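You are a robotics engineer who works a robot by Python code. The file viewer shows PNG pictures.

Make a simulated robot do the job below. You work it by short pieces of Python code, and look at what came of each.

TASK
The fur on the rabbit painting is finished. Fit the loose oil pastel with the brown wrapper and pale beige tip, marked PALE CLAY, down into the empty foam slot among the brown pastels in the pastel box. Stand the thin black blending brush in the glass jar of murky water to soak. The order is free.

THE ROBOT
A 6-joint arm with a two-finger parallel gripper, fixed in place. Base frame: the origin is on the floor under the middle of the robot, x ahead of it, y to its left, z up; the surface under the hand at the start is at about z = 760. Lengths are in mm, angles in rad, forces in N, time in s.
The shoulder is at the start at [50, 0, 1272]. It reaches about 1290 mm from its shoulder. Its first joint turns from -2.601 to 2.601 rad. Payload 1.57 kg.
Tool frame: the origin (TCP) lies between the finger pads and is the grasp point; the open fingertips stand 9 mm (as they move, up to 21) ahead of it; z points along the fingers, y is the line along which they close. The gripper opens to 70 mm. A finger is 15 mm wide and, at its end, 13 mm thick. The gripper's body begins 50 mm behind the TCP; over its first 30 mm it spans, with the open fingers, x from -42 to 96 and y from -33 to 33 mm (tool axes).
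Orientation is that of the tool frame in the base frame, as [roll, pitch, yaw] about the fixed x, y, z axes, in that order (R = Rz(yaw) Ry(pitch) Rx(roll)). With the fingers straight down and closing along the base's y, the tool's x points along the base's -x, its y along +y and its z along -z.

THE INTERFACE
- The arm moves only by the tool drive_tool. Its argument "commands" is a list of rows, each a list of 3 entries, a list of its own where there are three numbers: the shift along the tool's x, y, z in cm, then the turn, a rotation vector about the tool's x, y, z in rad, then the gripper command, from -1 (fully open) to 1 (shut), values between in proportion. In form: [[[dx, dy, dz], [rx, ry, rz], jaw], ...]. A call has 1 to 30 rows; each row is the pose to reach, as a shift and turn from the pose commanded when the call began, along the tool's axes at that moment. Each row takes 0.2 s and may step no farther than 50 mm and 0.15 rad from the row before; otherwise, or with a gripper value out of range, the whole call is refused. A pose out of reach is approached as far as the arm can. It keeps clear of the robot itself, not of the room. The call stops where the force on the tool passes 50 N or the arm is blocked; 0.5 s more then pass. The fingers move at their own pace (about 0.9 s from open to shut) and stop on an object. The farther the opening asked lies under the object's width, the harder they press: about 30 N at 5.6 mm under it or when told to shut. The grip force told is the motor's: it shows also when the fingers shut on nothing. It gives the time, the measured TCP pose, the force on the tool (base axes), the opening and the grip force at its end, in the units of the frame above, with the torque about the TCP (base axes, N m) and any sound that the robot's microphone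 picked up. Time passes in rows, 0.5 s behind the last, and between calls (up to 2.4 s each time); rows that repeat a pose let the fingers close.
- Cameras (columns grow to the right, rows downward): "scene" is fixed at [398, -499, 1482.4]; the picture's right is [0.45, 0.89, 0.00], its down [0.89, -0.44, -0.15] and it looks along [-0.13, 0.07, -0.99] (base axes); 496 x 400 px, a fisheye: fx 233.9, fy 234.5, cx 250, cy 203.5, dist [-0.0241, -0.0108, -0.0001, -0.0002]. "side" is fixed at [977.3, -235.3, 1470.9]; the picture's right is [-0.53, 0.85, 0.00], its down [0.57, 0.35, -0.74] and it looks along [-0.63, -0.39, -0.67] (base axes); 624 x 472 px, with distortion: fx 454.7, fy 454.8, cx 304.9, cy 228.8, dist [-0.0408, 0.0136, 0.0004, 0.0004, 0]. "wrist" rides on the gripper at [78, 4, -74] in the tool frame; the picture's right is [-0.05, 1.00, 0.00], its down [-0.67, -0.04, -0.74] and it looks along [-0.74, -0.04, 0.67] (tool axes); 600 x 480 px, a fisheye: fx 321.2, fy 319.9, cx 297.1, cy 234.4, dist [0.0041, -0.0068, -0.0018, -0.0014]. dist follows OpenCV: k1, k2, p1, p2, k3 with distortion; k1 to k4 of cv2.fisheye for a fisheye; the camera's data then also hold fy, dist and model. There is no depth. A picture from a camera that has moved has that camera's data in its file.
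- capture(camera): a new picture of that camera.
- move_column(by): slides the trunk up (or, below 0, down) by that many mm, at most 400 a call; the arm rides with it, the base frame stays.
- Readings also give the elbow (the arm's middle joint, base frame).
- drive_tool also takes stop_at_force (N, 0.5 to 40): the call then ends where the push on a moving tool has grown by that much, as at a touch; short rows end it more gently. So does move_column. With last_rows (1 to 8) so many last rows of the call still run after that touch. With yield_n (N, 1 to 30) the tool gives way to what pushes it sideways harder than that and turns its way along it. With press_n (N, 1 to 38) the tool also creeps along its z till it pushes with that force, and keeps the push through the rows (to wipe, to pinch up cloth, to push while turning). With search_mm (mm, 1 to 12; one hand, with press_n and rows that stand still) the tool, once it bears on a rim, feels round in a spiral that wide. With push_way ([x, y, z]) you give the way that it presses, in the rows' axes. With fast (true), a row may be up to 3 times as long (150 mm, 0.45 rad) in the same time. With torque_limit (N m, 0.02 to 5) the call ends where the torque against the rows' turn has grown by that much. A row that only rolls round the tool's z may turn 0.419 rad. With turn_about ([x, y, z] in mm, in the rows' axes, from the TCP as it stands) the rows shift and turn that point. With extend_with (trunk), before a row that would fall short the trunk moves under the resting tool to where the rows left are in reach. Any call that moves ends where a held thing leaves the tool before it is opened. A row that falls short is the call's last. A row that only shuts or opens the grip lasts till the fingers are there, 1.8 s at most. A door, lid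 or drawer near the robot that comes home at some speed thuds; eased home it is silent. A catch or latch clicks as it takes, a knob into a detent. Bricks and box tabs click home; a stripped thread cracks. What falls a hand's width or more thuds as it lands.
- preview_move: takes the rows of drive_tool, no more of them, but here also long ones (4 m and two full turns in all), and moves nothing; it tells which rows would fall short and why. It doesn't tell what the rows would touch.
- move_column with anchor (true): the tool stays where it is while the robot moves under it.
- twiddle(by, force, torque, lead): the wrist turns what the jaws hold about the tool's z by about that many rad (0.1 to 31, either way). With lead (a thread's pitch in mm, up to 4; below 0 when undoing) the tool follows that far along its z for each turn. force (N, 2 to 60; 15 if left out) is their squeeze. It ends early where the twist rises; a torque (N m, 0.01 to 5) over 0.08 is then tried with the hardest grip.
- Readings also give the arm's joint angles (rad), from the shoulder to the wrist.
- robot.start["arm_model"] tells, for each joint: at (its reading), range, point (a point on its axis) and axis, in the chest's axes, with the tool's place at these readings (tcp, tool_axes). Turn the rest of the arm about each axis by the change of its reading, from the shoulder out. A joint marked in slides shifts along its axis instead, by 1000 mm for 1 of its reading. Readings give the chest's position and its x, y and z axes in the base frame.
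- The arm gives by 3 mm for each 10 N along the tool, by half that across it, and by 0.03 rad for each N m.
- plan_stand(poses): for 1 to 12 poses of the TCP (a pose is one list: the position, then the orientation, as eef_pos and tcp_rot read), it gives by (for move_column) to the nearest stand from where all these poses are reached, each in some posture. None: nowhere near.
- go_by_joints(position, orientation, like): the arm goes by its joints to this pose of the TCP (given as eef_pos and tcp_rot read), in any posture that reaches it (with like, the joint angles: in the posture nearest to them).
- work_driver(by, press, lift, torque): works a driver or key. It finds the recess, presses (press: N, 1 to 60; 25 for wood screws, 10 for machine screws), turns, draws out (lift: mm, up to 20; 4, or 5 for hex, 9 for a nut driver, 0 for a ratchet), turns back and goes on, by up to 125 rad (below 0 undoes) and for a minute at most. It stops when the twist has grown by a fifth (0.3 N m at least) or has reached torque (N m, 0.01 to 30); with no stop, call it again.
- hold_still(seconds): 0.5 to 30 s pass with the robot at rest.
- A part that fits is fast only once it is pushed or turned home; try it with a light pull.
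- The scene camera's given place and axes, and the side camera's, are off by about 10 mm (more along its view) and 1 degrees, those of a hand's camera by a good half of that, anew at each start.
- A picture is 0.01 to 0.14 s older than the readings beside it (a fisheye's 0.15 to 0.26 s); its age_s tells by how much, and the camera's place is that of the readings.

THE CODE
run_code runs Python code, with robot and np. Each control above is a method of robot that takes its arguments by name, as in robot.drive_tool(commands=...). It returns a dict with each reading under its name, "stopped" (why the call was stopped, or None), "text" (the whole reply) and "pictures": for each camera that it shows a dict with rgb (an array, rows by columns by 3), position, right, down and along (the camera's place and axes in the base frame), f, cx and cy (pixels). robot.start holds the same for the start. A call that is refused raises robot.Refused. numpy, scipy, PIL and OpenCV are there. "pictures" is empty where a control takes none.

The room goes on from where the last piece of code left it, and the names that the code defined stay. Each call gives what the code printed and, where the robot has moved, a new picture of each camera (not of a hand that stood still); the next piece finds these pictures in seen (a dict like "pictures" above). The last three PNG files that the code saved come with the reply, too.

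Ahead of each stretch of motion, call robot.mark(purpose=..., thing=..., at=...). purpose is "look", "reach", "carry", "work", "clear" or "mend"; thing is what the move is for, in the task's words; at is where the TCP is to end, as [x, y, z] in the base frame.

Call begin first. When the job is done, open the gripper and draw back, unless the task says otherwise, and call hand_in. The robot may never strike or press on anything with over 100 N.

Request:
begin()

```text
The code runs in /workdir/runs/start0.
t: 0.0
eef_pos: [55.9, -575.6, 1086.1]
tcp_rot: [3.141, -0.001, -3.141]
contact_force: [0.6, 0.1, -0.2]
torque: [-0.03, 0.01, 0.0]
width: 69.4
grip_force: 0.0
joint angles: [1.559, 0.0, 0.054, 0.042, 0.0, -1.571, -1.559]
elbow: [55.5, -473.1, 1270.5]
trunk travel left (down, up): [-767.0, 203.0]
chest position: [-0.7, -0.1, 1272.0]
chest axes: [[1.0, 0.0, 0.0001], [0.0, 1.0, 0.0], [-0.0001, 0.0, 1.0]]
at 0 s; pictures: scene, wrist, side
```

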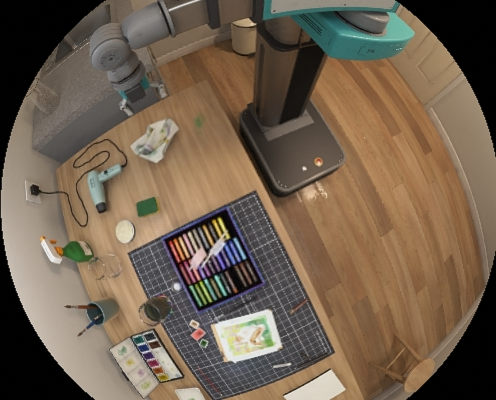

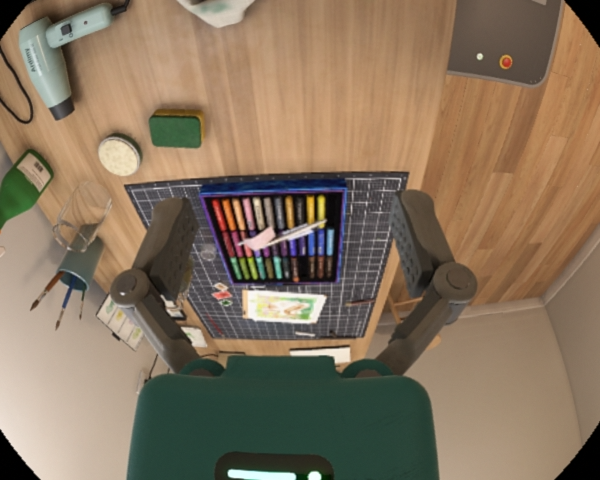

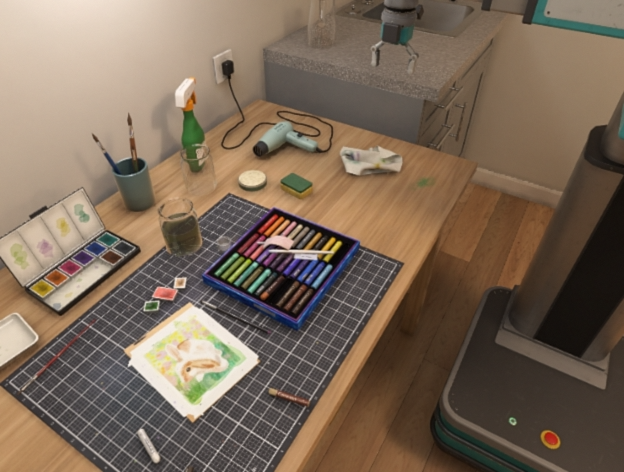

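```python
import cv2, json
from PIL import Image
S=robot.start
print({k:v for k,v in S.items() if k not in('pictures',)})
for c,p in S['pictures'].items():
    print(c,{k:v for k,v in p.items() if k!='rgb'})
def crop(p,box,s,name):
    im=p['rgb'] if isinstance(p,dict) else p
    x0,y0,x1,y1=box
    o=cv2.resize(np.ascontiguousarray(im[y0:y1,x0:x1]),None,fx=s,fy=s,interpolation=cv2.INTER_CUBIC)
    Image.fromarray(o).save(name)
crop(S['pictures']['side'],(130,180,410,472),4,'a.png')
crop(S['pictures']['scene'],(110,180,350,400),5,'b.png')
crop(S['pictures']['wrist'],(170,160,410,370),5,'c.png')
```

```text
{'stopped': None, 'text': 't: 0.0\neef_pos: [55.9, -575.6, 1086.1]\ntcp_rot: [3.141, -0.001, -3.141]\ncontact_force: [0.6, 0.1, -0.2]\ntorque: [-0.03, 0.01, 0.0]\nwidth: 69.4\ngrip_force: 0.0\njoint angles: [1.559, 0.0, 0.054, 0.042, 0.0, -1.571, -1.559]\nelbow: [55.5, -473.1, 1270.5]\ntrunk travel left (down, up): [-767.0, 203.0]\nchest position: [-0.7, -0.1, 1272.0]\nchest axes: [[1.0, 0.0, 0.0001], [0.0, 1.0, 0.0], [-0.0001, 0.0, 1.0]]', 't': 0.0, 'eef_pos': [55.9, -575.6, 1086.1], 'tcp_rot': [3.141, -0.001, -3.141], 'contact_force': [0.6, 0.1, -0.2], 'torque': [-0.03, 0.01, 0.0], 'width': 69.4, 'grip_force': 0.0, 'joint angles': [1.559, 0.0, 0.054, 0.042, 0.0, -1.571, -1.559], 'elbow': [55.5, -473.1, 1270.5], 'trunk travel left (down, up)': [-767.0, 203.0], 'chest position': [-0.7, -0.1, 1272.0], 'chest axes': [[1.0, 0.0, 0.0001], [0.0, 1.0, 0.0], [-0.0001, 0.0, 1.0]], 'arm_model': {'at': [1.55788, 0.0, 0.05376, 0.04171, 0.0, -1.5708, -1.55788], 'range': [[-2.56563, 2.56563], [0.0, 0.0], [0.0, 0.31416], [0.0, 0.31416], [-2.86234, 2.86234], [-2.00713, 2.00713], [-3.00197, 3.00197]], 'point': [[50.1, 0.0, -109.9], [50.1, 0.0, 0.1], [55.4, -413.6, 0.2], [56.2, -475.3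, 0.2], [56.2, -475.3, 0.2], [57.5, -575.3, 0.2], [57.5, -575.3, -64.8]], 'axis': [[-0.0001, 0.0, -1.0], [0.0, 0.0, 0.0], [0.0129, -0.9999, 0.0], [0.0129, -0.9999, 0.0], [0.0129, -0.9999, 0.0], [-0.9999, -0.0129, 0.0002], [-0.0002, 0.0, -1.0]], 'slides': [False, False, True, True, False, False, False], 'tcp': [57.5, -575.3, -185.9], 'tool_axes': [[-1.0, 0.0, 0.0002], [0.0, 1.0, 0.0], [-0.0002, 0.0, -1.0]]}}
scene {'position': array([ 398. , -499. , 1482.4]), 'right': array([0.4465, 0.8948, 0.    ]), 'down': array([ 0.8852, -0.4417, -0.1464]), 'along': array([-0.131 ,  0.0653, -0.9892]), 'f': 233.9, 'cx': 250.0, 'cy': 203.5, 'fy': 234.5, 'dist': array([-0.0241, -0.0108, -0.0001, -0.0002]), 'model': 'fisheye', 'age_s': 0.167}
wrist {'position': array([ -21.8, -570.5, 1159.7]), 'right': array([0.0532, 0.9986, 0.0013]), 'down': array([ 0.6668, -0.0364,  0.7443]), 'along': array([ 0.7433, -0.0388, -0.6679]), 'f': 321.2, 'cx': 297.1, 'cy': 234.4, 'fy': 319.9, 'dist': array([ 0.0041, -0.0068, -0.0018, -0.0014]), 'model': 'fisheye', 'age_s': 0.184}
side {'position': array([ 977.3, -235.3, 1470.9]), 'right': array([-0.5283,  0.849 ,  0.    ]), 'down': array([ 0.5667,  0.3526, -0.7447]), 'along': array([-0.6323, -0.3934, -0.6674]), 'f': 454.7, 'cx': 304.9, 'cy': 228.8, 'fy': 454.8, 'dist': array([-0.0408,  0.0136,  0.0004,  0.0004,  0.    ]), 'model': 'radial', 'age_s': 0.036}
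at 0 s; pictures: a.png, b.png, c.png
```

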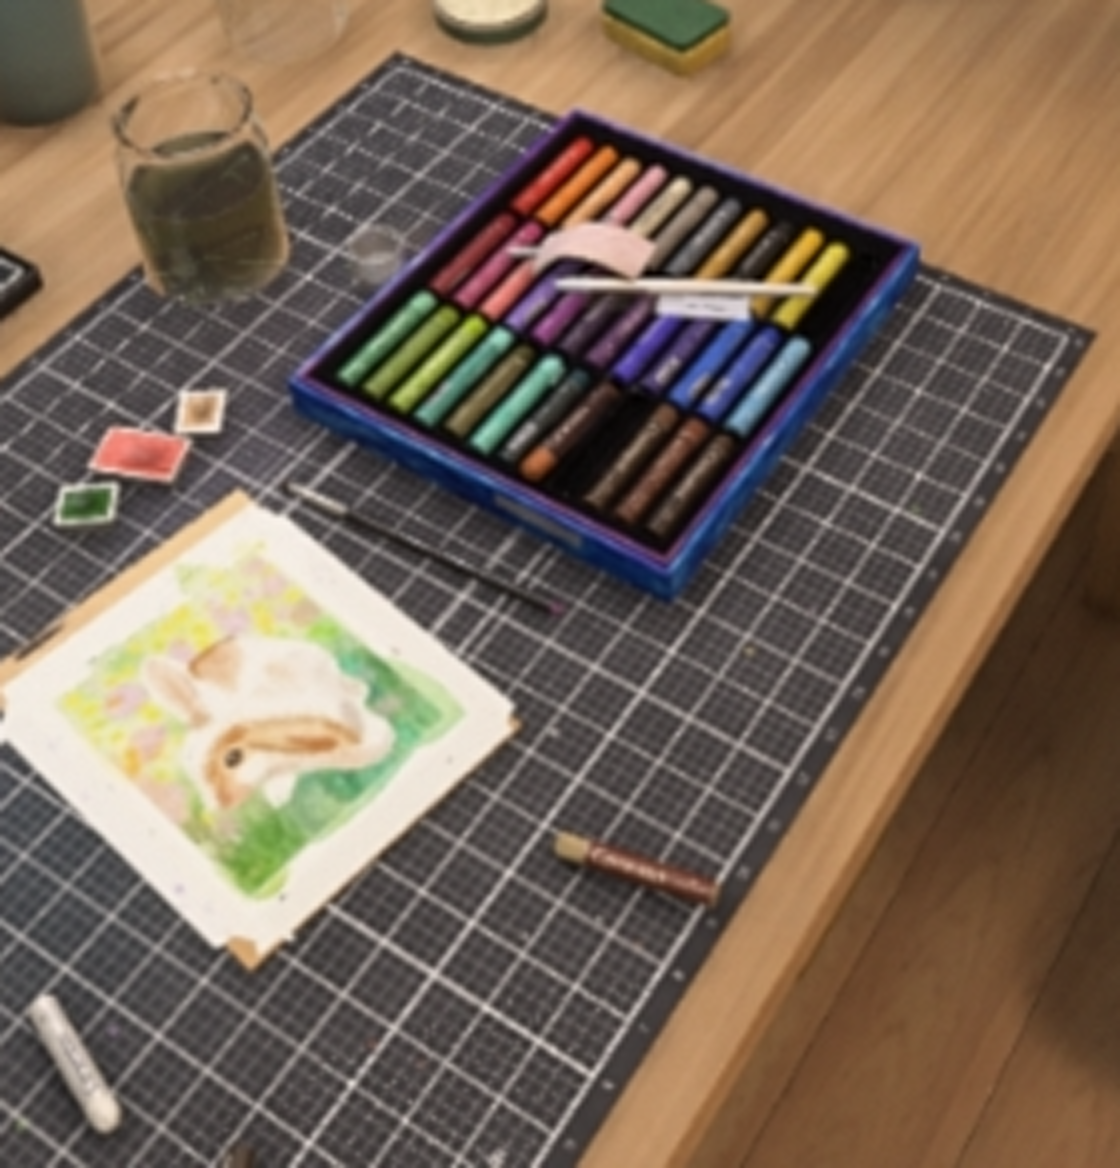

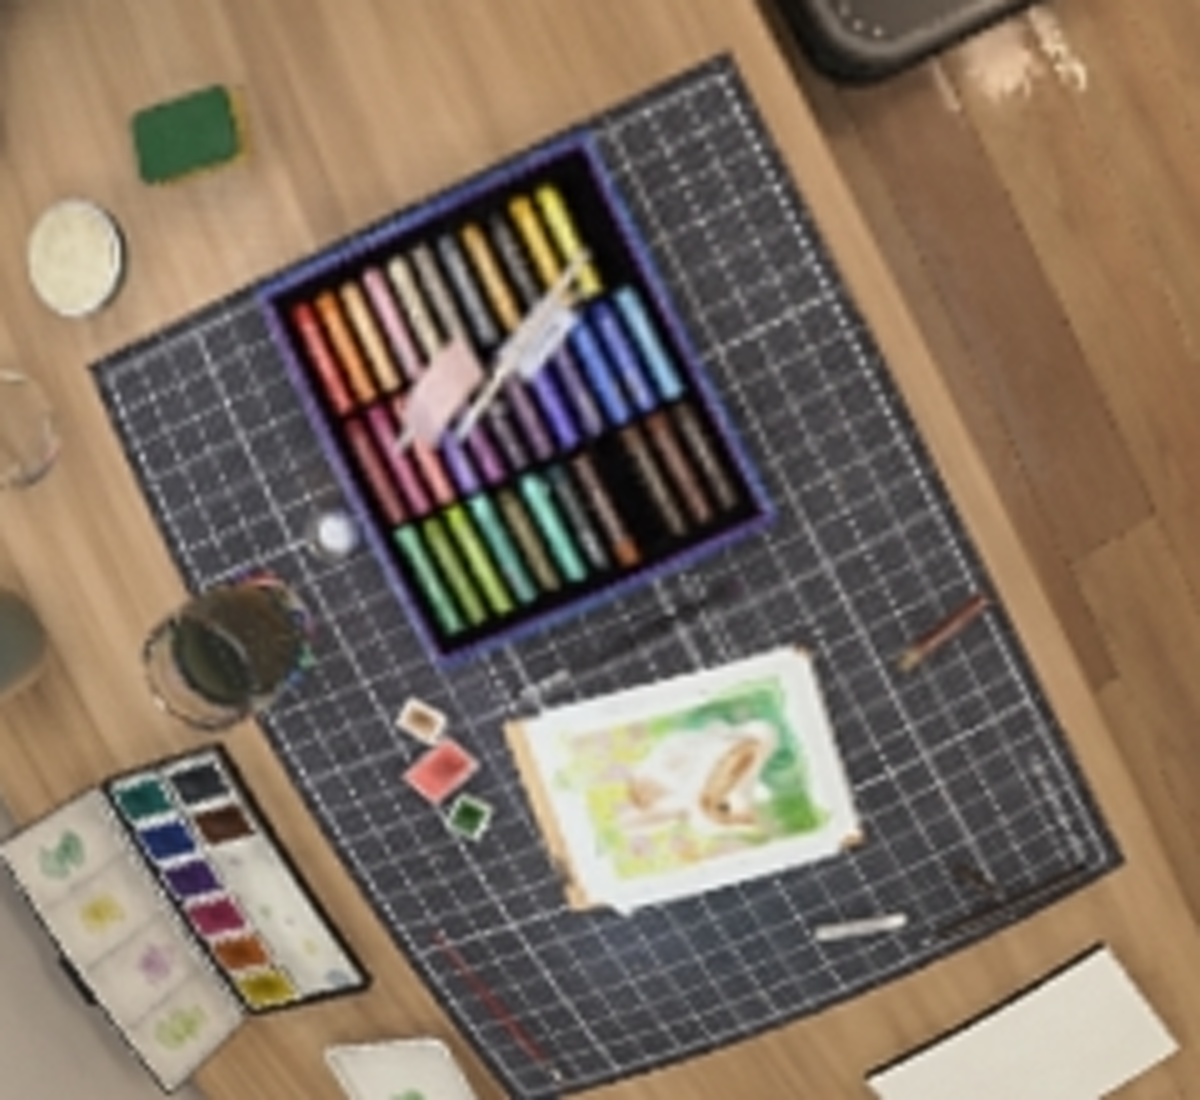

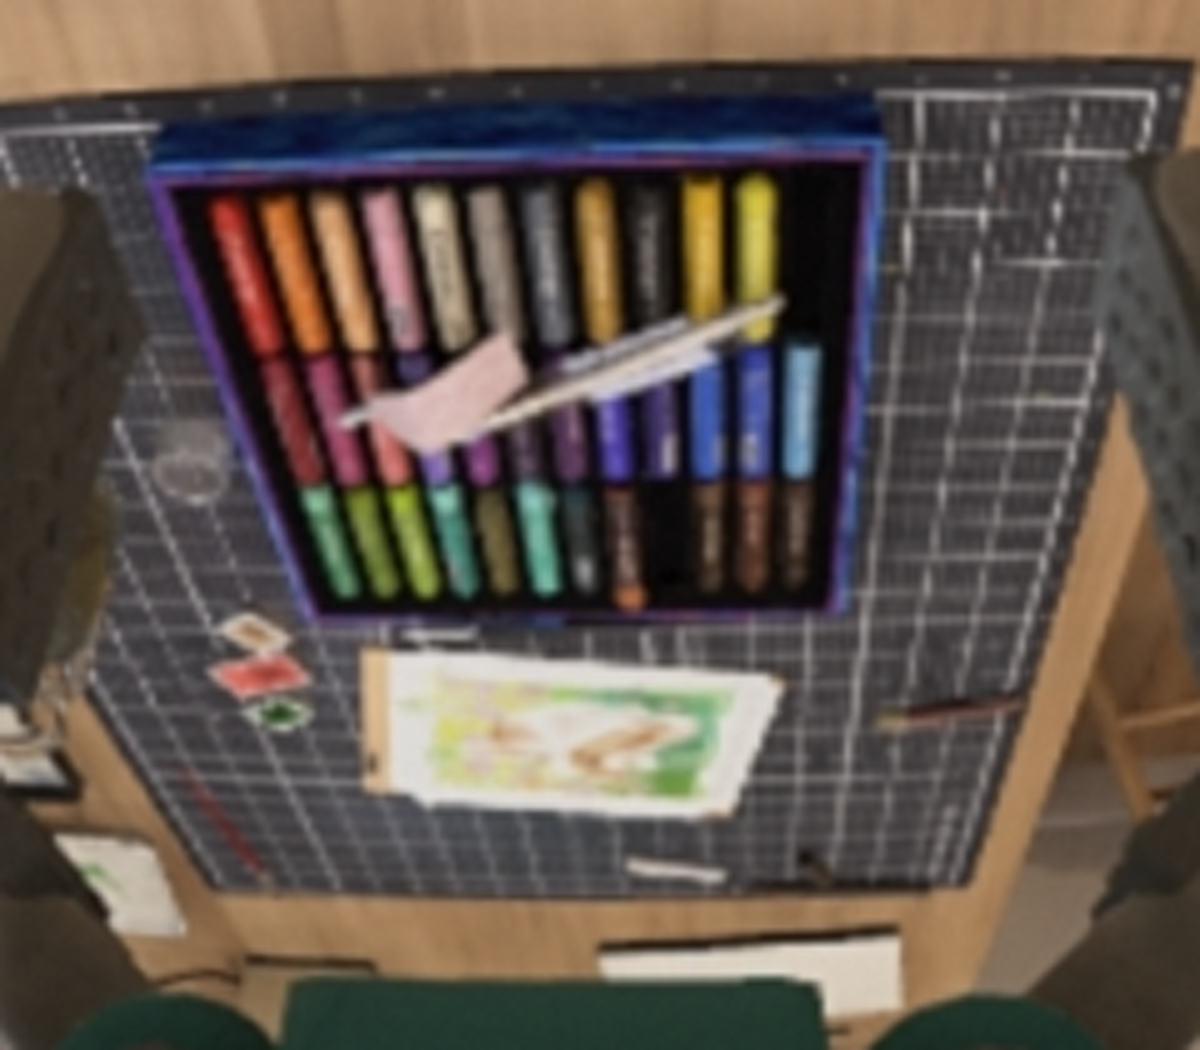

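```python
from scipy.spatial.transform import Rotation as Rot
def KD(p):
    return np.array([[p['f'],0,p['cx']],[0,p['fy'],p['cy']],[0,0,1.]]),np.array(p['dist'],float)
def Rc(p): return np.array([p['right'],p['down'],p['along']],float).T
def ray(p,uv):
    K,D=KD(p); a=np.array(uv,float).reshape(-1,1,2)
    n=cv2.fisheye.undistortPoints(a,K,D) if p['model']=='fisheye' else cv2.undistortPoints(a,K,D)
    n=n.reshape(-1,2); d=np.c_[n,np.ones(len(n))]@Rc(p).T
    return d/np.linalg.norm(d,axis=1)[:,None]
def onz(p,uv,z):
    d=ray(p,uv); o=np.array(p['position'],float)
    return np.squeeze(o+d*((z-o[2])/d[:,2])[:,None])
def proj(p,P):
    K,D=KD(p); P=np.array(P,float).reshape(-1,3)
    c=(P-np.array(p['position']))@Rc(p)
    if p['model']=='fisheye':
        r=np.hypot(c[:,0],c[:,1]); th=np.arctan2(r,c[:,2])
        td=th*(1+D[0]*th**2+D[1]*th**4+D[2]*th**6+D[3]*th**8)
        s=td/np.maximum(r,1e-9)
        return np.c_[K[0,0]*c[:,0]*s+K[0,2],K[1,1]*c[:,1]*s+K[1,2]]
    return cv2.projectPoints(c.reshape(-1,1,3),np.zeros(3),np.zeros(3),K,D)[0].reshape(-1,2)
def tri(obs):
    A=np.zeros((3,3));b=np.zeros(3)
    for p,uv in obs:
        d=ray(p,uv)[0];M=np.eye(3)-np.outer(d,d);A+=M;b+=M@np.array(p['position'])
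    X=np.linalg.solve(A,b)
    return X,[np.round(proj(p,X)[0]-uv,1) for p,uv in obs]
def top(p,xr,yr,z,s,name=None,grid=50):
    # picture: right = +y, down = +x
    xs=np.arange(xr[0],xr[1],1/s);ys=np.arange(yr[0],yr[1],1/s)
    X,Y=np.meshgrid(xs,ys,indexing='ij')
    uv=proj(p,np.c_[X.ravel(),Y.ravel(),np.full(X.size,z)]).astype(np.float32)
    o=cv2.remap(np.ascontiguousarray(p['rgb']),uv[:,0].reshape(X.shape),uv[:,1].reshape(X.shape),cv2.INTER_CUBIC)
    if grid:
        for x in range(int(np.ceil(xr[0]/grid)*grid),int(xr[1]),grid):
            r=int((x-xr[0])*s);cv2.line(o,(0,r),(12,r),(0,255,255),1);cv2.putText(o,str(x),(14,r+4),0,0.4,(0,255,255),1)
        for y in range(int(np.ceil(yr[0]/grid)*grid),int(yr[1]),grid):
            c=int((y-yr[0])*s);cv2.line(o,(c,0),(c,12),(0,255,255),1);cv2.putText(o,str(y),(c-16,24),0,0.4,(0,255,255),1)
    if name: Image.fromarray(o).save(name)
    return o
P0=S['pictures']
sc,sd,wr=P0['scene'],P0['side'],P0['wrist']
def U(c,box,s): return (np.array(c)+0.5)/s-0.5+np.array(box)
a=lambda *c:U(c,(130,180),4); b=lambda *c:U(c,(110,180),5); c_=lambda *c:U(c,(170,160),5)
for n,o in dict(mat_near=[(sd,a(1098,332)),(sc,b(728,54)),(wr,c_(1192,60))],
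  mat_near2=[(sd,a(396,51)),(sc,b(90,367))],
  ptip=[(sd,a(556,845)),(sc,b(902,665)),(wr,c_(880,721))],
  pend=[(sd,a(716,892)),(sc,b(984,601)),(wr,c_(1025,704))],
  brushend=[(sd,a(562,609)),(sc,b(740,587))],
  brushtip=[(sd,a(288,486)),(sc,b(522,694))],
  boxc=[(sd,a(672,573)),(sc,b(773,518)),(wr,c_(845,613))],
  boxc2=[(sd,a(292,383)),(sc,b(444,665)),(wr,c_(312,622))],
  boxc3=[(sd,a(920,247)),(sc,b(590,135)),(wr,c_(885,145))],
  boxc4=[(sd,a(575,112)),(sc,b(258,295)),(wr,c_(148,172))],
  orange=[(sd,a(537,465)),(sc,b(627,552)),(wr,c_(629,597))],
  red=[(sd,a(139,454)),(sc,b(440,771)),(wr,c_(258,675))],
  ).items(): print(n,tri(o))
top(sc,(150,850),(-950,-250),762,1.6,'a.png');top(sd,(150,850),(-950,-250),762,1.6,'b.png')
crop(sc,(260,330,345,390),12,'c.png')
```

```text
mat_near (array([ 277.60493252, -414.26413114,  760.83974819]), [array([ 0.9, -2. ]), array([1.8, 0.9]), array([-2.7, -1.9])])
mat_near2 (array([ 264.0579309 , -917.29031701,  735.07935378]), [array([0.4, 0.2]), array([-0.2,  0.2])])
ptip (array([ 679.18972957, -490.11696531,  763.09507456]), [array([ 1.3, -2.5]), array([1.9, 1.2]), array([-1.5, -1.7])])
pend (array([ 663.48164893, -421.94568968,  766.98706413]), [array([ 0.8, -2.7]), array([2.7, 0.4]), array([-2.6, -1.6])])
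brushend (array([ 578.38114006, -561.86036835,  750.02667712]), [array([-0.2, -0.1]), array([ 0.1, -0.1])])
brushtip (array([ 587.25233581, -725.59506505,  743.6365496 ]), [array([0.3, 0.1]), array([-0.1,  0.1])])
boxc (array([ 547.11625157, -517.02901589,  783.01464542]), [array([ 0.9, -2.8]), array([2.6, 1.2]), array([-2.2, -2.2])])
boxc2 (array([ 548.50998585, -746.62971749,  780.23598741]), [array([ 1.4, -2.3]), array([2.2, 1.7]), array([-2. , -1.9])])
boxc3 (array([ 290.6114381 , -515.58995504,  784.48008631]), [array([ 1.9, -2.1]), array([1.6, 1.7]), array([-2.8, -2.1])])
boxc4 (array([ 289.57295131, -748.33720059,  780.57270214]), [array([ 1.6, -2.2]), array([2.5, 2.2]), array([-3.5, -2.2])])
orange (array([ 527.79253049, -606.67971071,  783.79373921]), [array([ 1.3, -2.7]), array([2.2, 1.7]), array([-1.9, -2.3])])
red (array([ 618.1314073 , -791.50009791,  765.46767471]), [array([ 1.1, -2.2]), array([2.4, 1.3]), array([-2. , -1.6])])
at 0 s; pictures: a.png, b.png, c.png
```

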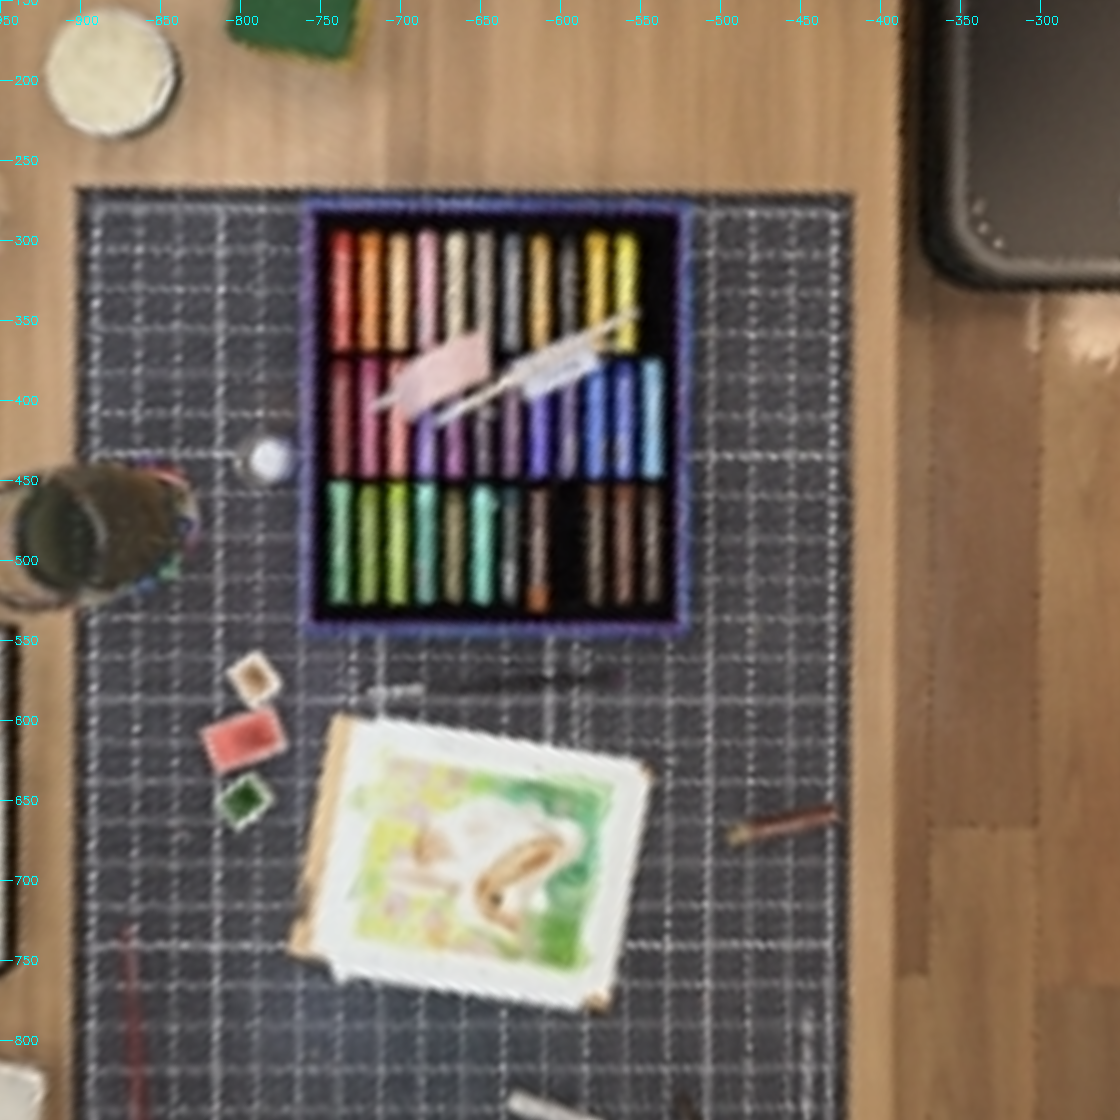

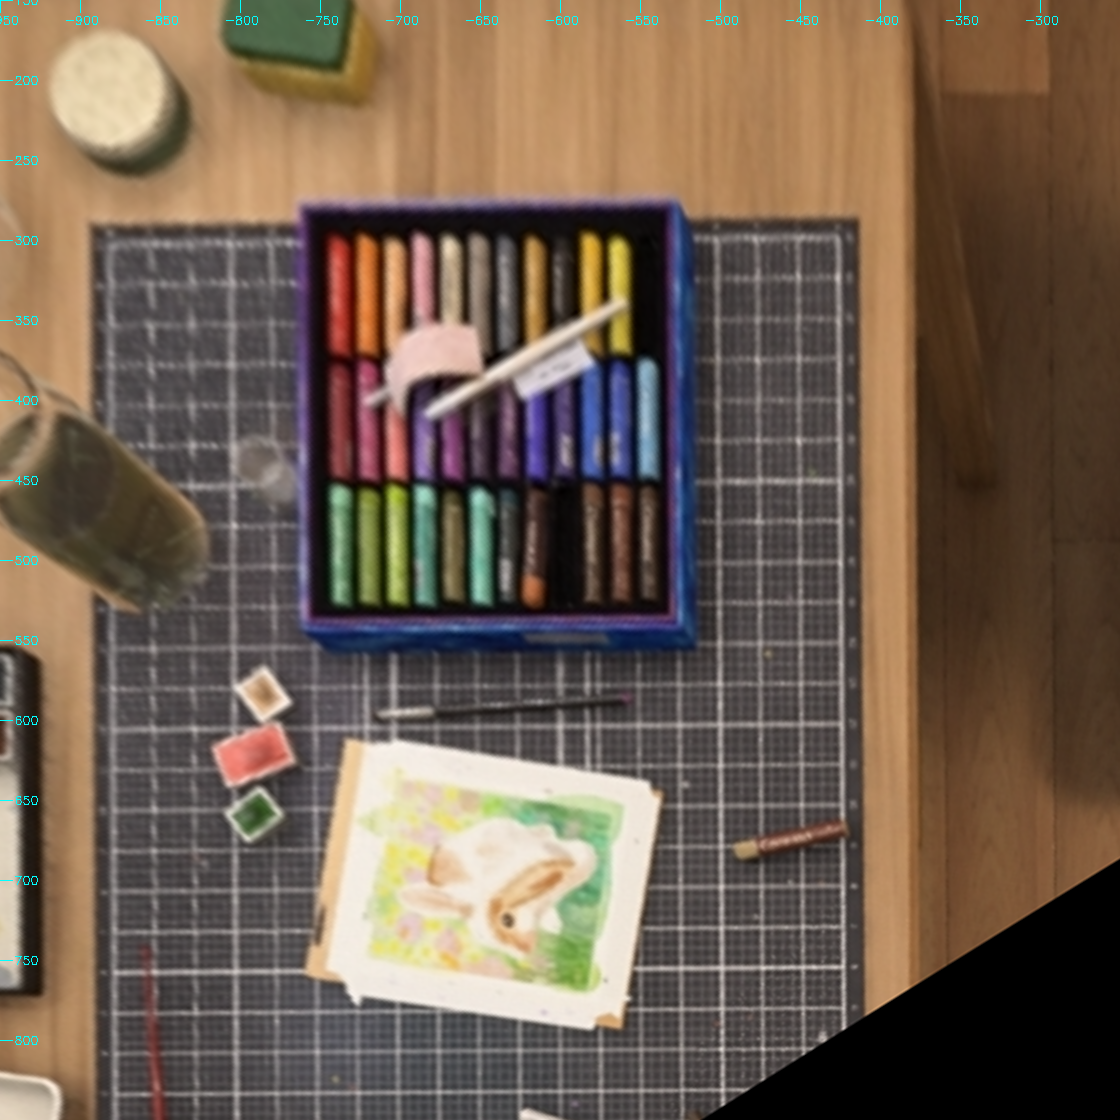

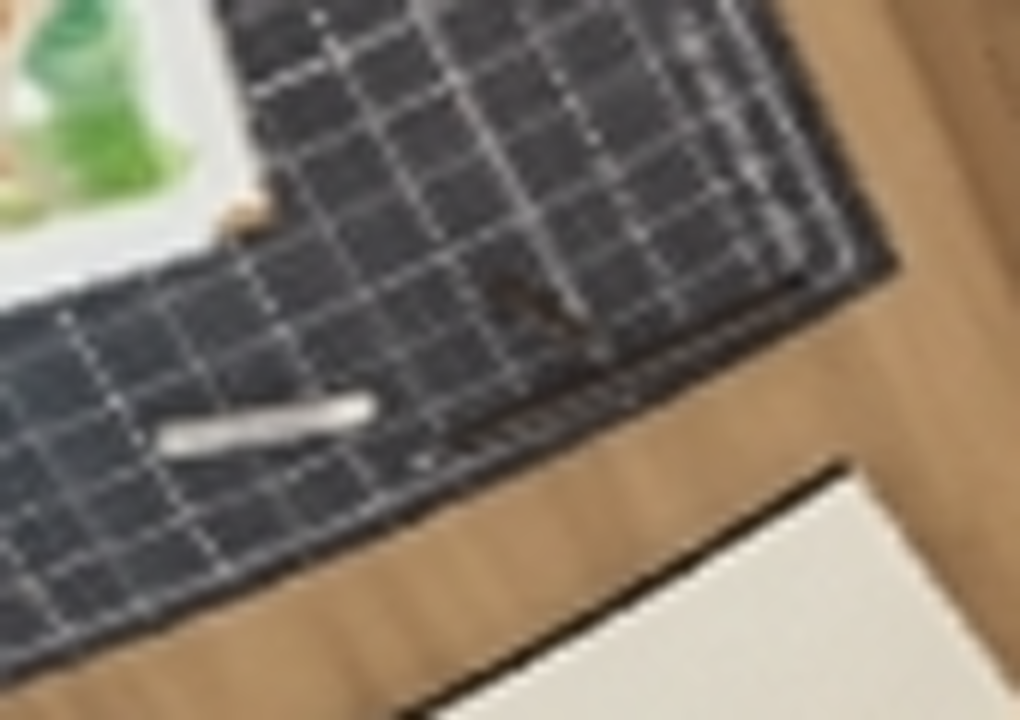

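```python
def Rt(az,tilt=0.):
    # tool x toward azimuth az (deg), z down, then z leaned toward +x(tool) by tilt
    a_=np.radians(az); x=np.array([np.cos(a_),np.sin(a_),0]); z=np.array([0,0,-1.]); y=np.cross(z,x)
    return np.c_[x,y,z]@Rot.from_rotvec([0,np.radians(tilt),0]).as_matrix()
cur=dict(p=np.array(S['eef_pos']),R=Rot.from_euler('xyz',S['tcp_rot']).as_matrix(),jaw=-1.)
def rows_of(poses):
    return [[list(map(float,cur['R'].T@(np.array(p)-cur['p'])/10)),list(map(float,Rot.from_matrix(cur['R'].T@R).as_rotvec())),float(j)] for p,R,j in poses]
print(robot.preview_move(commands=rows_of([([300,-550,1050],Rt(150),-1),([500,-500,950],Rt(120),-1),([670,-457,850],Rt(102),-1),([670,-457,785],Rt(102),-1)]))['text'])
e=lambda R:list(Rot.from_matrix(R).as_euler('xyz'))
print(robot.plan_stand(poses=[[670,-457,785]+e(Rt(102))])['text'])
print(robot.plan_stand(poses=[[670,-457,785]+e(Rt(102)),[670,-457,985]+e(Rt(102))])['text'])
crop(sd,(80,100,260,280),6,'a.png');crop(sc,(40,215,200,355),7,'b.png');crop(wr,(0,130,240,380),4,'c.png')
```

```text
would fall short: row 1, 2, 3, 4 (row 1: the arm can't take that pose from this posture; short by 236.0 mm and 0.506 rad; the last pose is in reach with the trunk moved by -300.0 mm; with extend_with the robot looks for a place from which the rows are in reach)
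by: -300.0
by: None
at 0 s; pictures: scene, wrist, side, a.png, b.png, c.png
```

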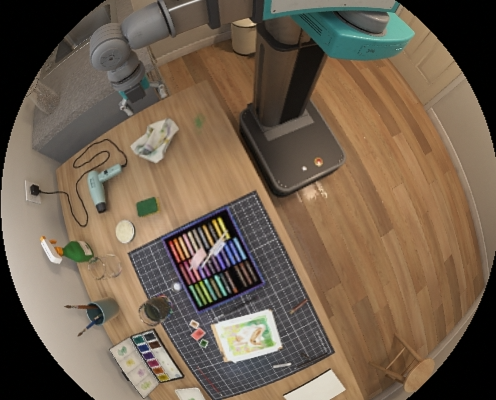

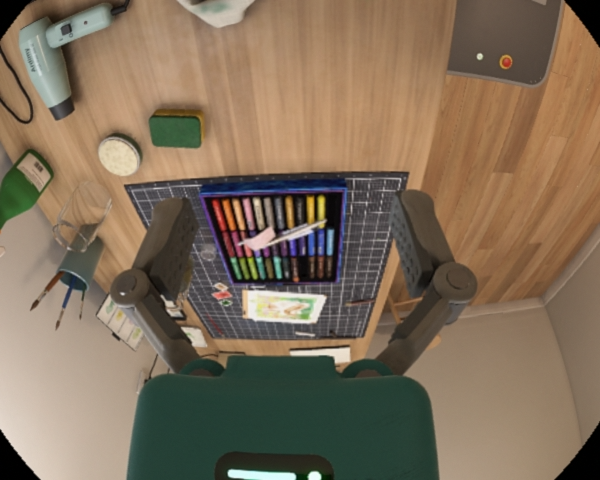

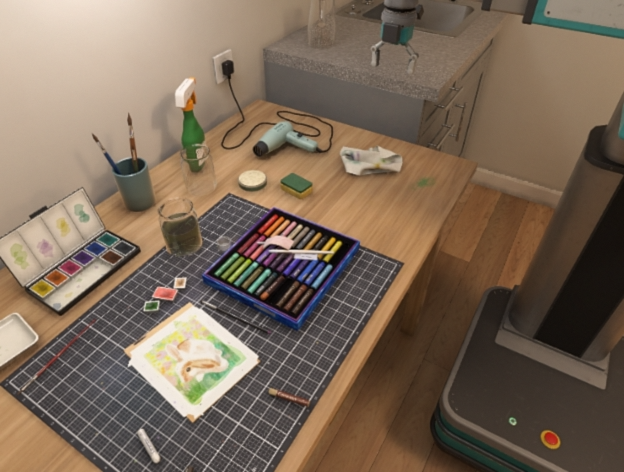

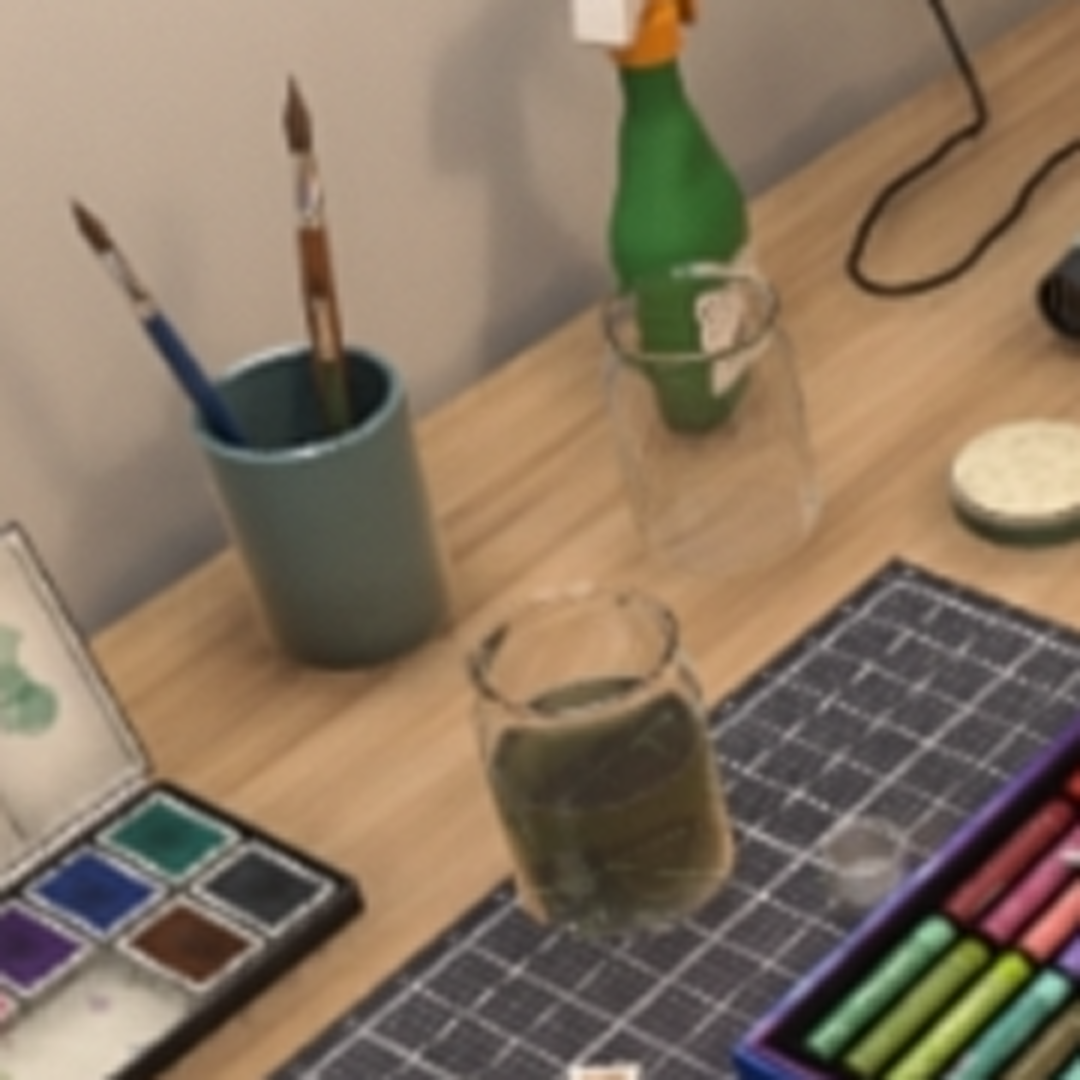

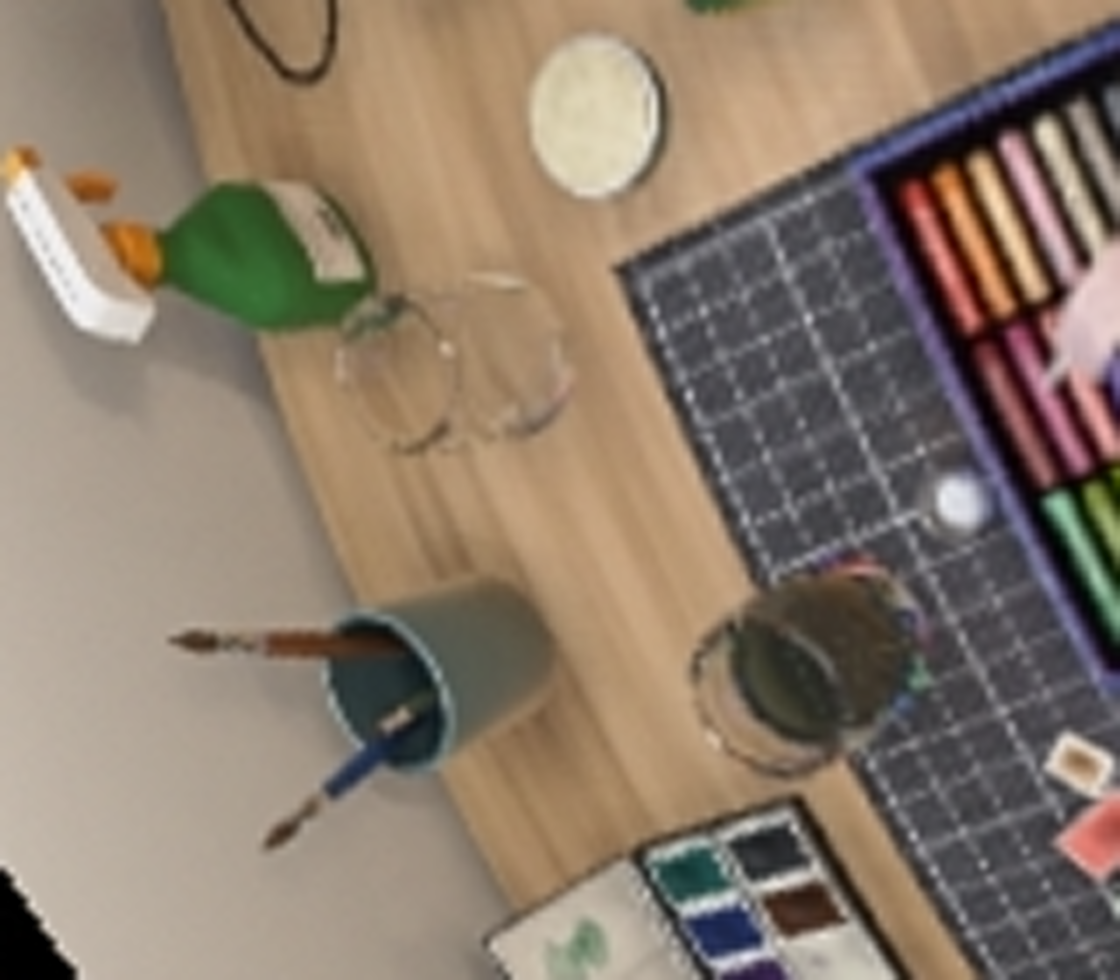

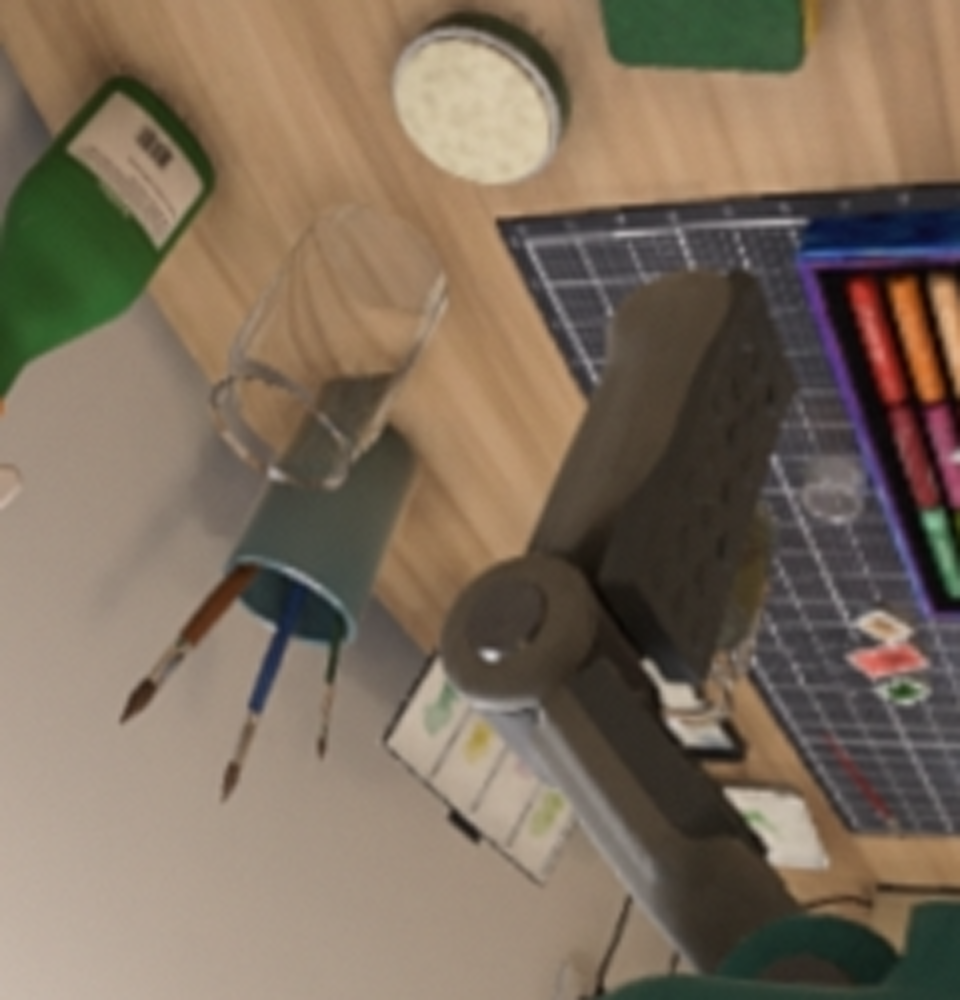

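```python
p0=cur['p']
for dz in (-10,-20,-30,-40,-50,-60,-80,-120,20,40,60,80,120):
    print(dz,robot.preview_move(commands=rows_of([(p0+[0,0,dz],cur['R'],-1)]))['text'])
from scipy.spatial.transform import Slerp
def seg(pa,Ra,ja,pb,Rb,jb,n,ease=True):
    sl=Slerp([0,1],Rot.from_matrix([Ra,Rb]));out=[]
    for i in range(1,n+1):
        t=i/n
        if ease: t=t*t*(3-2*t)
        out.append((np.array(pa)*(1-t)+np.array(pb)*t,sl(t).as_matrix(),ja*(1-t)+jb*t))
    return out
for z in (1086,1060,1040):
    print(z,robot.preview_move(commands=rows_of(seg(p0,cur['R'],-1,[670,-457,z],Rt(102),-1,22)))['text'])
for dz in (20,40,60,80,100,120):
    print(dz,robot.plan_stand(poses=[[670,-457,785]+e(Rt(102)),[670,-457,785+dz]+e(Rt(102))])['text'])
```

```text
-10 would fall short: row 1 (row 1: the arm can't take that pose from this posture; short by 10.0 mm and 0.0 rad; no clear posture reaches the last pose from here; with extend_with the robot looks for a place from which the rows are in reach)
-20 would fall short: row 1 (row 1: the arm can't take that pose from this posture; short by 20.0 mm and 0.0 rad; no clear posture reaches the last pose from here; with extend_with the robot looks for a place from which the rows are in reach)
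-30 would fall short: row 1 (row 1: the arm can't take that pose from this posture; short by 30.0 mm and 0.0 rad; no clear posture reaches the last pose from here; with extend_with the robot looks for a place from which the rows are in reach)
-40 would fall short: row 1 (row 1: the arm can't take that pose from this posture; short by 39.0 mm and 0.0 rad; no clear posture reaches the last pose from here; with extend_with the robot looks for a place from which the rows are in reach)
-50 would fall short: row 1 (row 1: the arm can't take that pose from this posture; short by 49.0 mm and 0.0 rad; the last pose is in reach with the trunk moved by -50.0 mm; with extend_with the robot looks for a place from which the rows are in reach)
-60 would fall short: row 1 (row 1: the arm can't take that pose from this posture; short by 60.0 mm and 0.0 rad; no clear posture reaches the last pose from here; with extend_with the robot looks for a place from which the rows are in reach)
-80 would fall short: row 1 (row 1: the arm can't take that pose from this posture; short by 79.0 mm and 0.0 rad; no clear posture reaches the last pose from here; with extend_with the robot looks for a place from which the rows are in reach)
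-120 would fall short: row 1 (row 1: the arm can't take that pose from this posture; short by 119.0 mm and 0.0 rad; no clear posture reaches the last pose from here; with extend_with the robot looks for a place from which the rows are in reach)
20 would fall short: row 1 (row 1: the arm can't take that pose from this posture; short by 20.0 mm and 0.0 rad; no clear posture reaches the last pose from here; with extend_with the robot looks for a place from which the rows are in reach)
40 would fall short: row 1 (row 1: the arm can't take that pose from this posture; short by 41.0 mm and 0.0 rad; no clear posture reaches the last pose from here; with extend_with the robot looks for a place from which the rows are in reach)
60 would fall short: row 1 (row 1: the arm can't take that pose from this posture; short by 60.0 mm and 0.0 rad; no clear posture reaches the last pose from here; with extend_with the robot looks for a place from which the rows are in reach)
80 would fall short: row 1 (row 1: the arm can't take that pose from this posture; short by 81.0 mm and 0.0 rad; no clear posture reaches the last pose from here; with extend_with the robot looks for a place from which the rows are in reach)
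120 would fall short: row 1 (row 1: the arm can't take that pose from this posture; short by 121.0 mm and 0.0 rad; no clear posture reaches the last pose from here; with extend_with the robot looks for a place from which the rows are in reach)
1086 would fall short: row 16 (row 16: the arm can't take that pose from this posture; short by 12.0 mm and 0.017 rad; another posture of the arm reaches the last pose; with extend_with the robot looks for a place from which the rows are in reach)
1060 would fall short: row 5, 6, 7, 8, 9, 10, 11, 12, 13, 14, 15, 16, 17, 18, 19, 20, 21, 22 (row 5: the arm can't take that pose from this posture; short by 29.0 mm and 0.052 rad; no clear posture reaches the last pose from here; with extend_with the robot looks for a place from which the rows are in reach)
1040 would fall short: row 4, 5, 6, 7, 8, 9, 10, 11, 12, 13, 14, 15, 16, 17, 18, 19, 20, 21, 22 (row 4: the arm can't take that pose from this posture; short by 24.0 mm and 0.052 rad; no clear posture reaches the last pose from here; with extend_with the robot looks for a place from which the rows are in reach)
20 by: None
40 by: None
60 by: None
80 by: None
100 by: None
120 by: None
at 0 s; pictures: scene, wrist, side
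```

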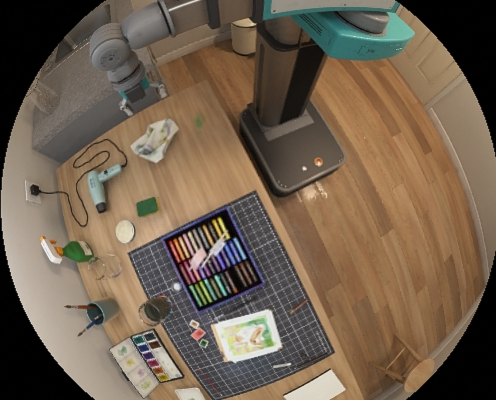

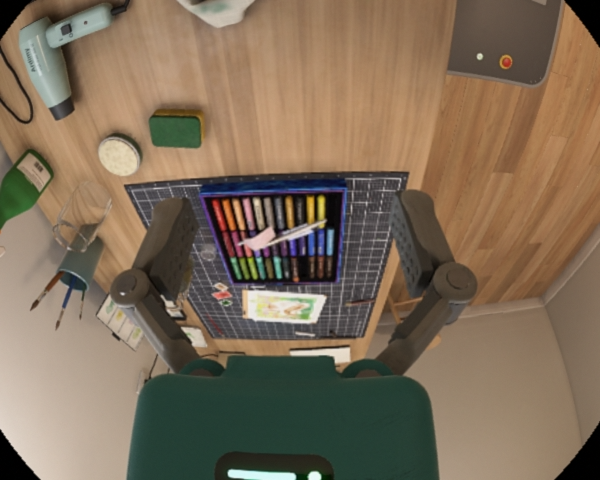

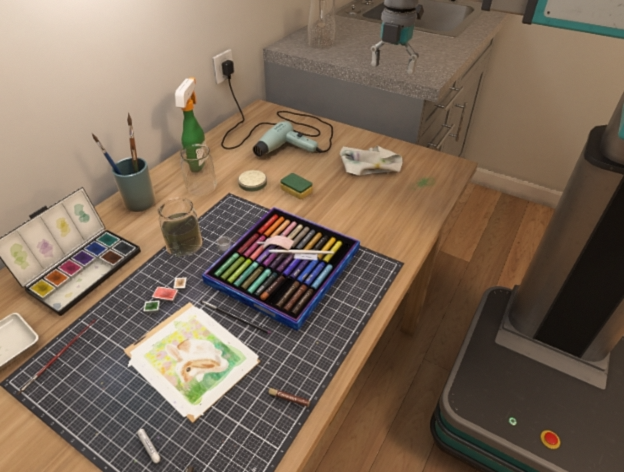

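```python
def trap(n,k):
    v=np.minimum(np.minimum(np.arange(1,n+1),np.arange(n,0,-1))/k,1.); return np.cumsum(v)/v.sum()
def seg2(pa,Ra,ja,pb,Rb,jb,n,k=4):
    sl=Slerp([0,1],Rot.from_matrix([Ra,Rb]))
    return [(np.array(pa)*(1-t)+np.array(pb)*t,sl(min(t,1)).as_matrix(),ja*(1-t)+jb*t) for t in trap(n,k)]
for n in (17,18,20,24):
    print(n,robot.preview_move(commands=rows_of(seg2(p0,cur['R'],-1,[671,-457,p0[2]],Rt(102),0.1,n)))['text'])
```

```text
17 every row is in reach
18 every row is in reach
20 every row is in reach
24 every row is in reach
at 0 s; pictures: scene, wrist, side
```

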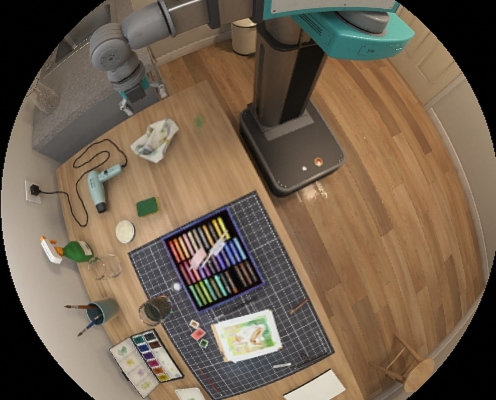

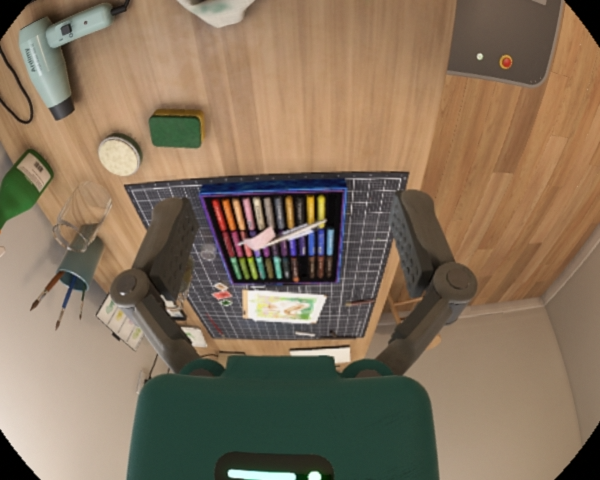

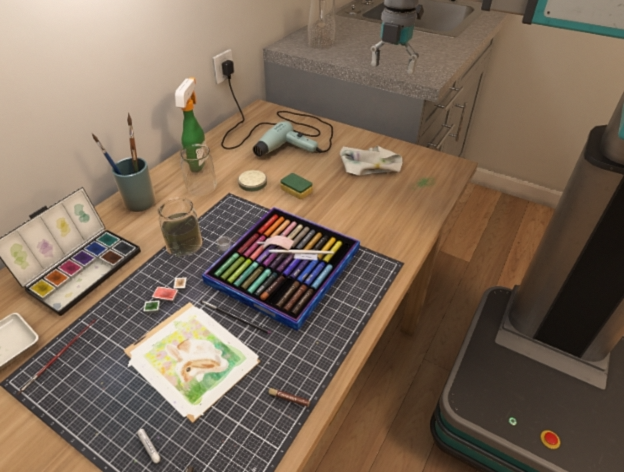

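```python
LOG=[]
def snap(tag):
    d={c:robot.capture(camera=c)['pictures'][c] for c in('wrist','scene','side')}
    d['tag']=tag; d['r']=last; LOG.append(d); return d
def show(r):
    global last; last=r
    print({k:r.get(k) for k in('t','stopped','eef_pos','tcp_rot','contact_force','torque','width','grip_force','joint angles','chest position')})
    for l in r['text'].split('\n'):
        if not l.startswith(('t:','eef_pos','tcp_rot','contact_force','torque','width','grip_force','joint','elbow','trunk tr','chest')): print('  >',l)
def drive(poses,**kw):
    r=robot.drive_tool(commands=rows_of(poses),**kw)
    cur['p'],cur['R'],cur['jaw']=np.array(poses[-1][0],float),poses[-1][1],poses[-1][2]
    if r['stopped']:
        cur['p']=np.array(r['eef_pos']);cur['R']=Rot.from_euler('xyz',r['tcp_rot']).as_matrix()
    show(r);return r
def col(by,**kw):
    z0=last['chest position'][2]
    r=robot.move_column(by=float(by),**kw)
    cur['p']=cur['p']+[0,0,r['chest position'][2]-z0]
    show(r);return r
last=S
LOG.append(dict(P0,tag='start',r=S))
robot.mark(purpose='reach',thing='loose PALE CLAY oil pastel',at=[671,-457,785])
drive(seg2(p0,cur['R'],-1,[671,-457,p0[2]],Rt(102),0.1,18))
d1=snap('high over pastel')
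crop(d1['wrist'],(100,0,500,260),3,'a.png')
```

```text
{'t': 4.3, 'stopped': None, 'eef_pos': [672.4, -456.3, 1085.0], 'tcp_rot': [3.139, -0.003, 1.78], 'contact_force': [-0.1, -0.3, 0.8], 'torque': [0.03, 0.01, 0.02], 'width': 30.2, 'grip_force': 0.0, 'joint angles': [0.634, 0.0, 0.152, 0.141, 0.003, -1.571, 0.728], 'chest position': [-0.4, -0.1, 1272.0]}
at 4 s; pictures: scene, wrist, side, a.png
```

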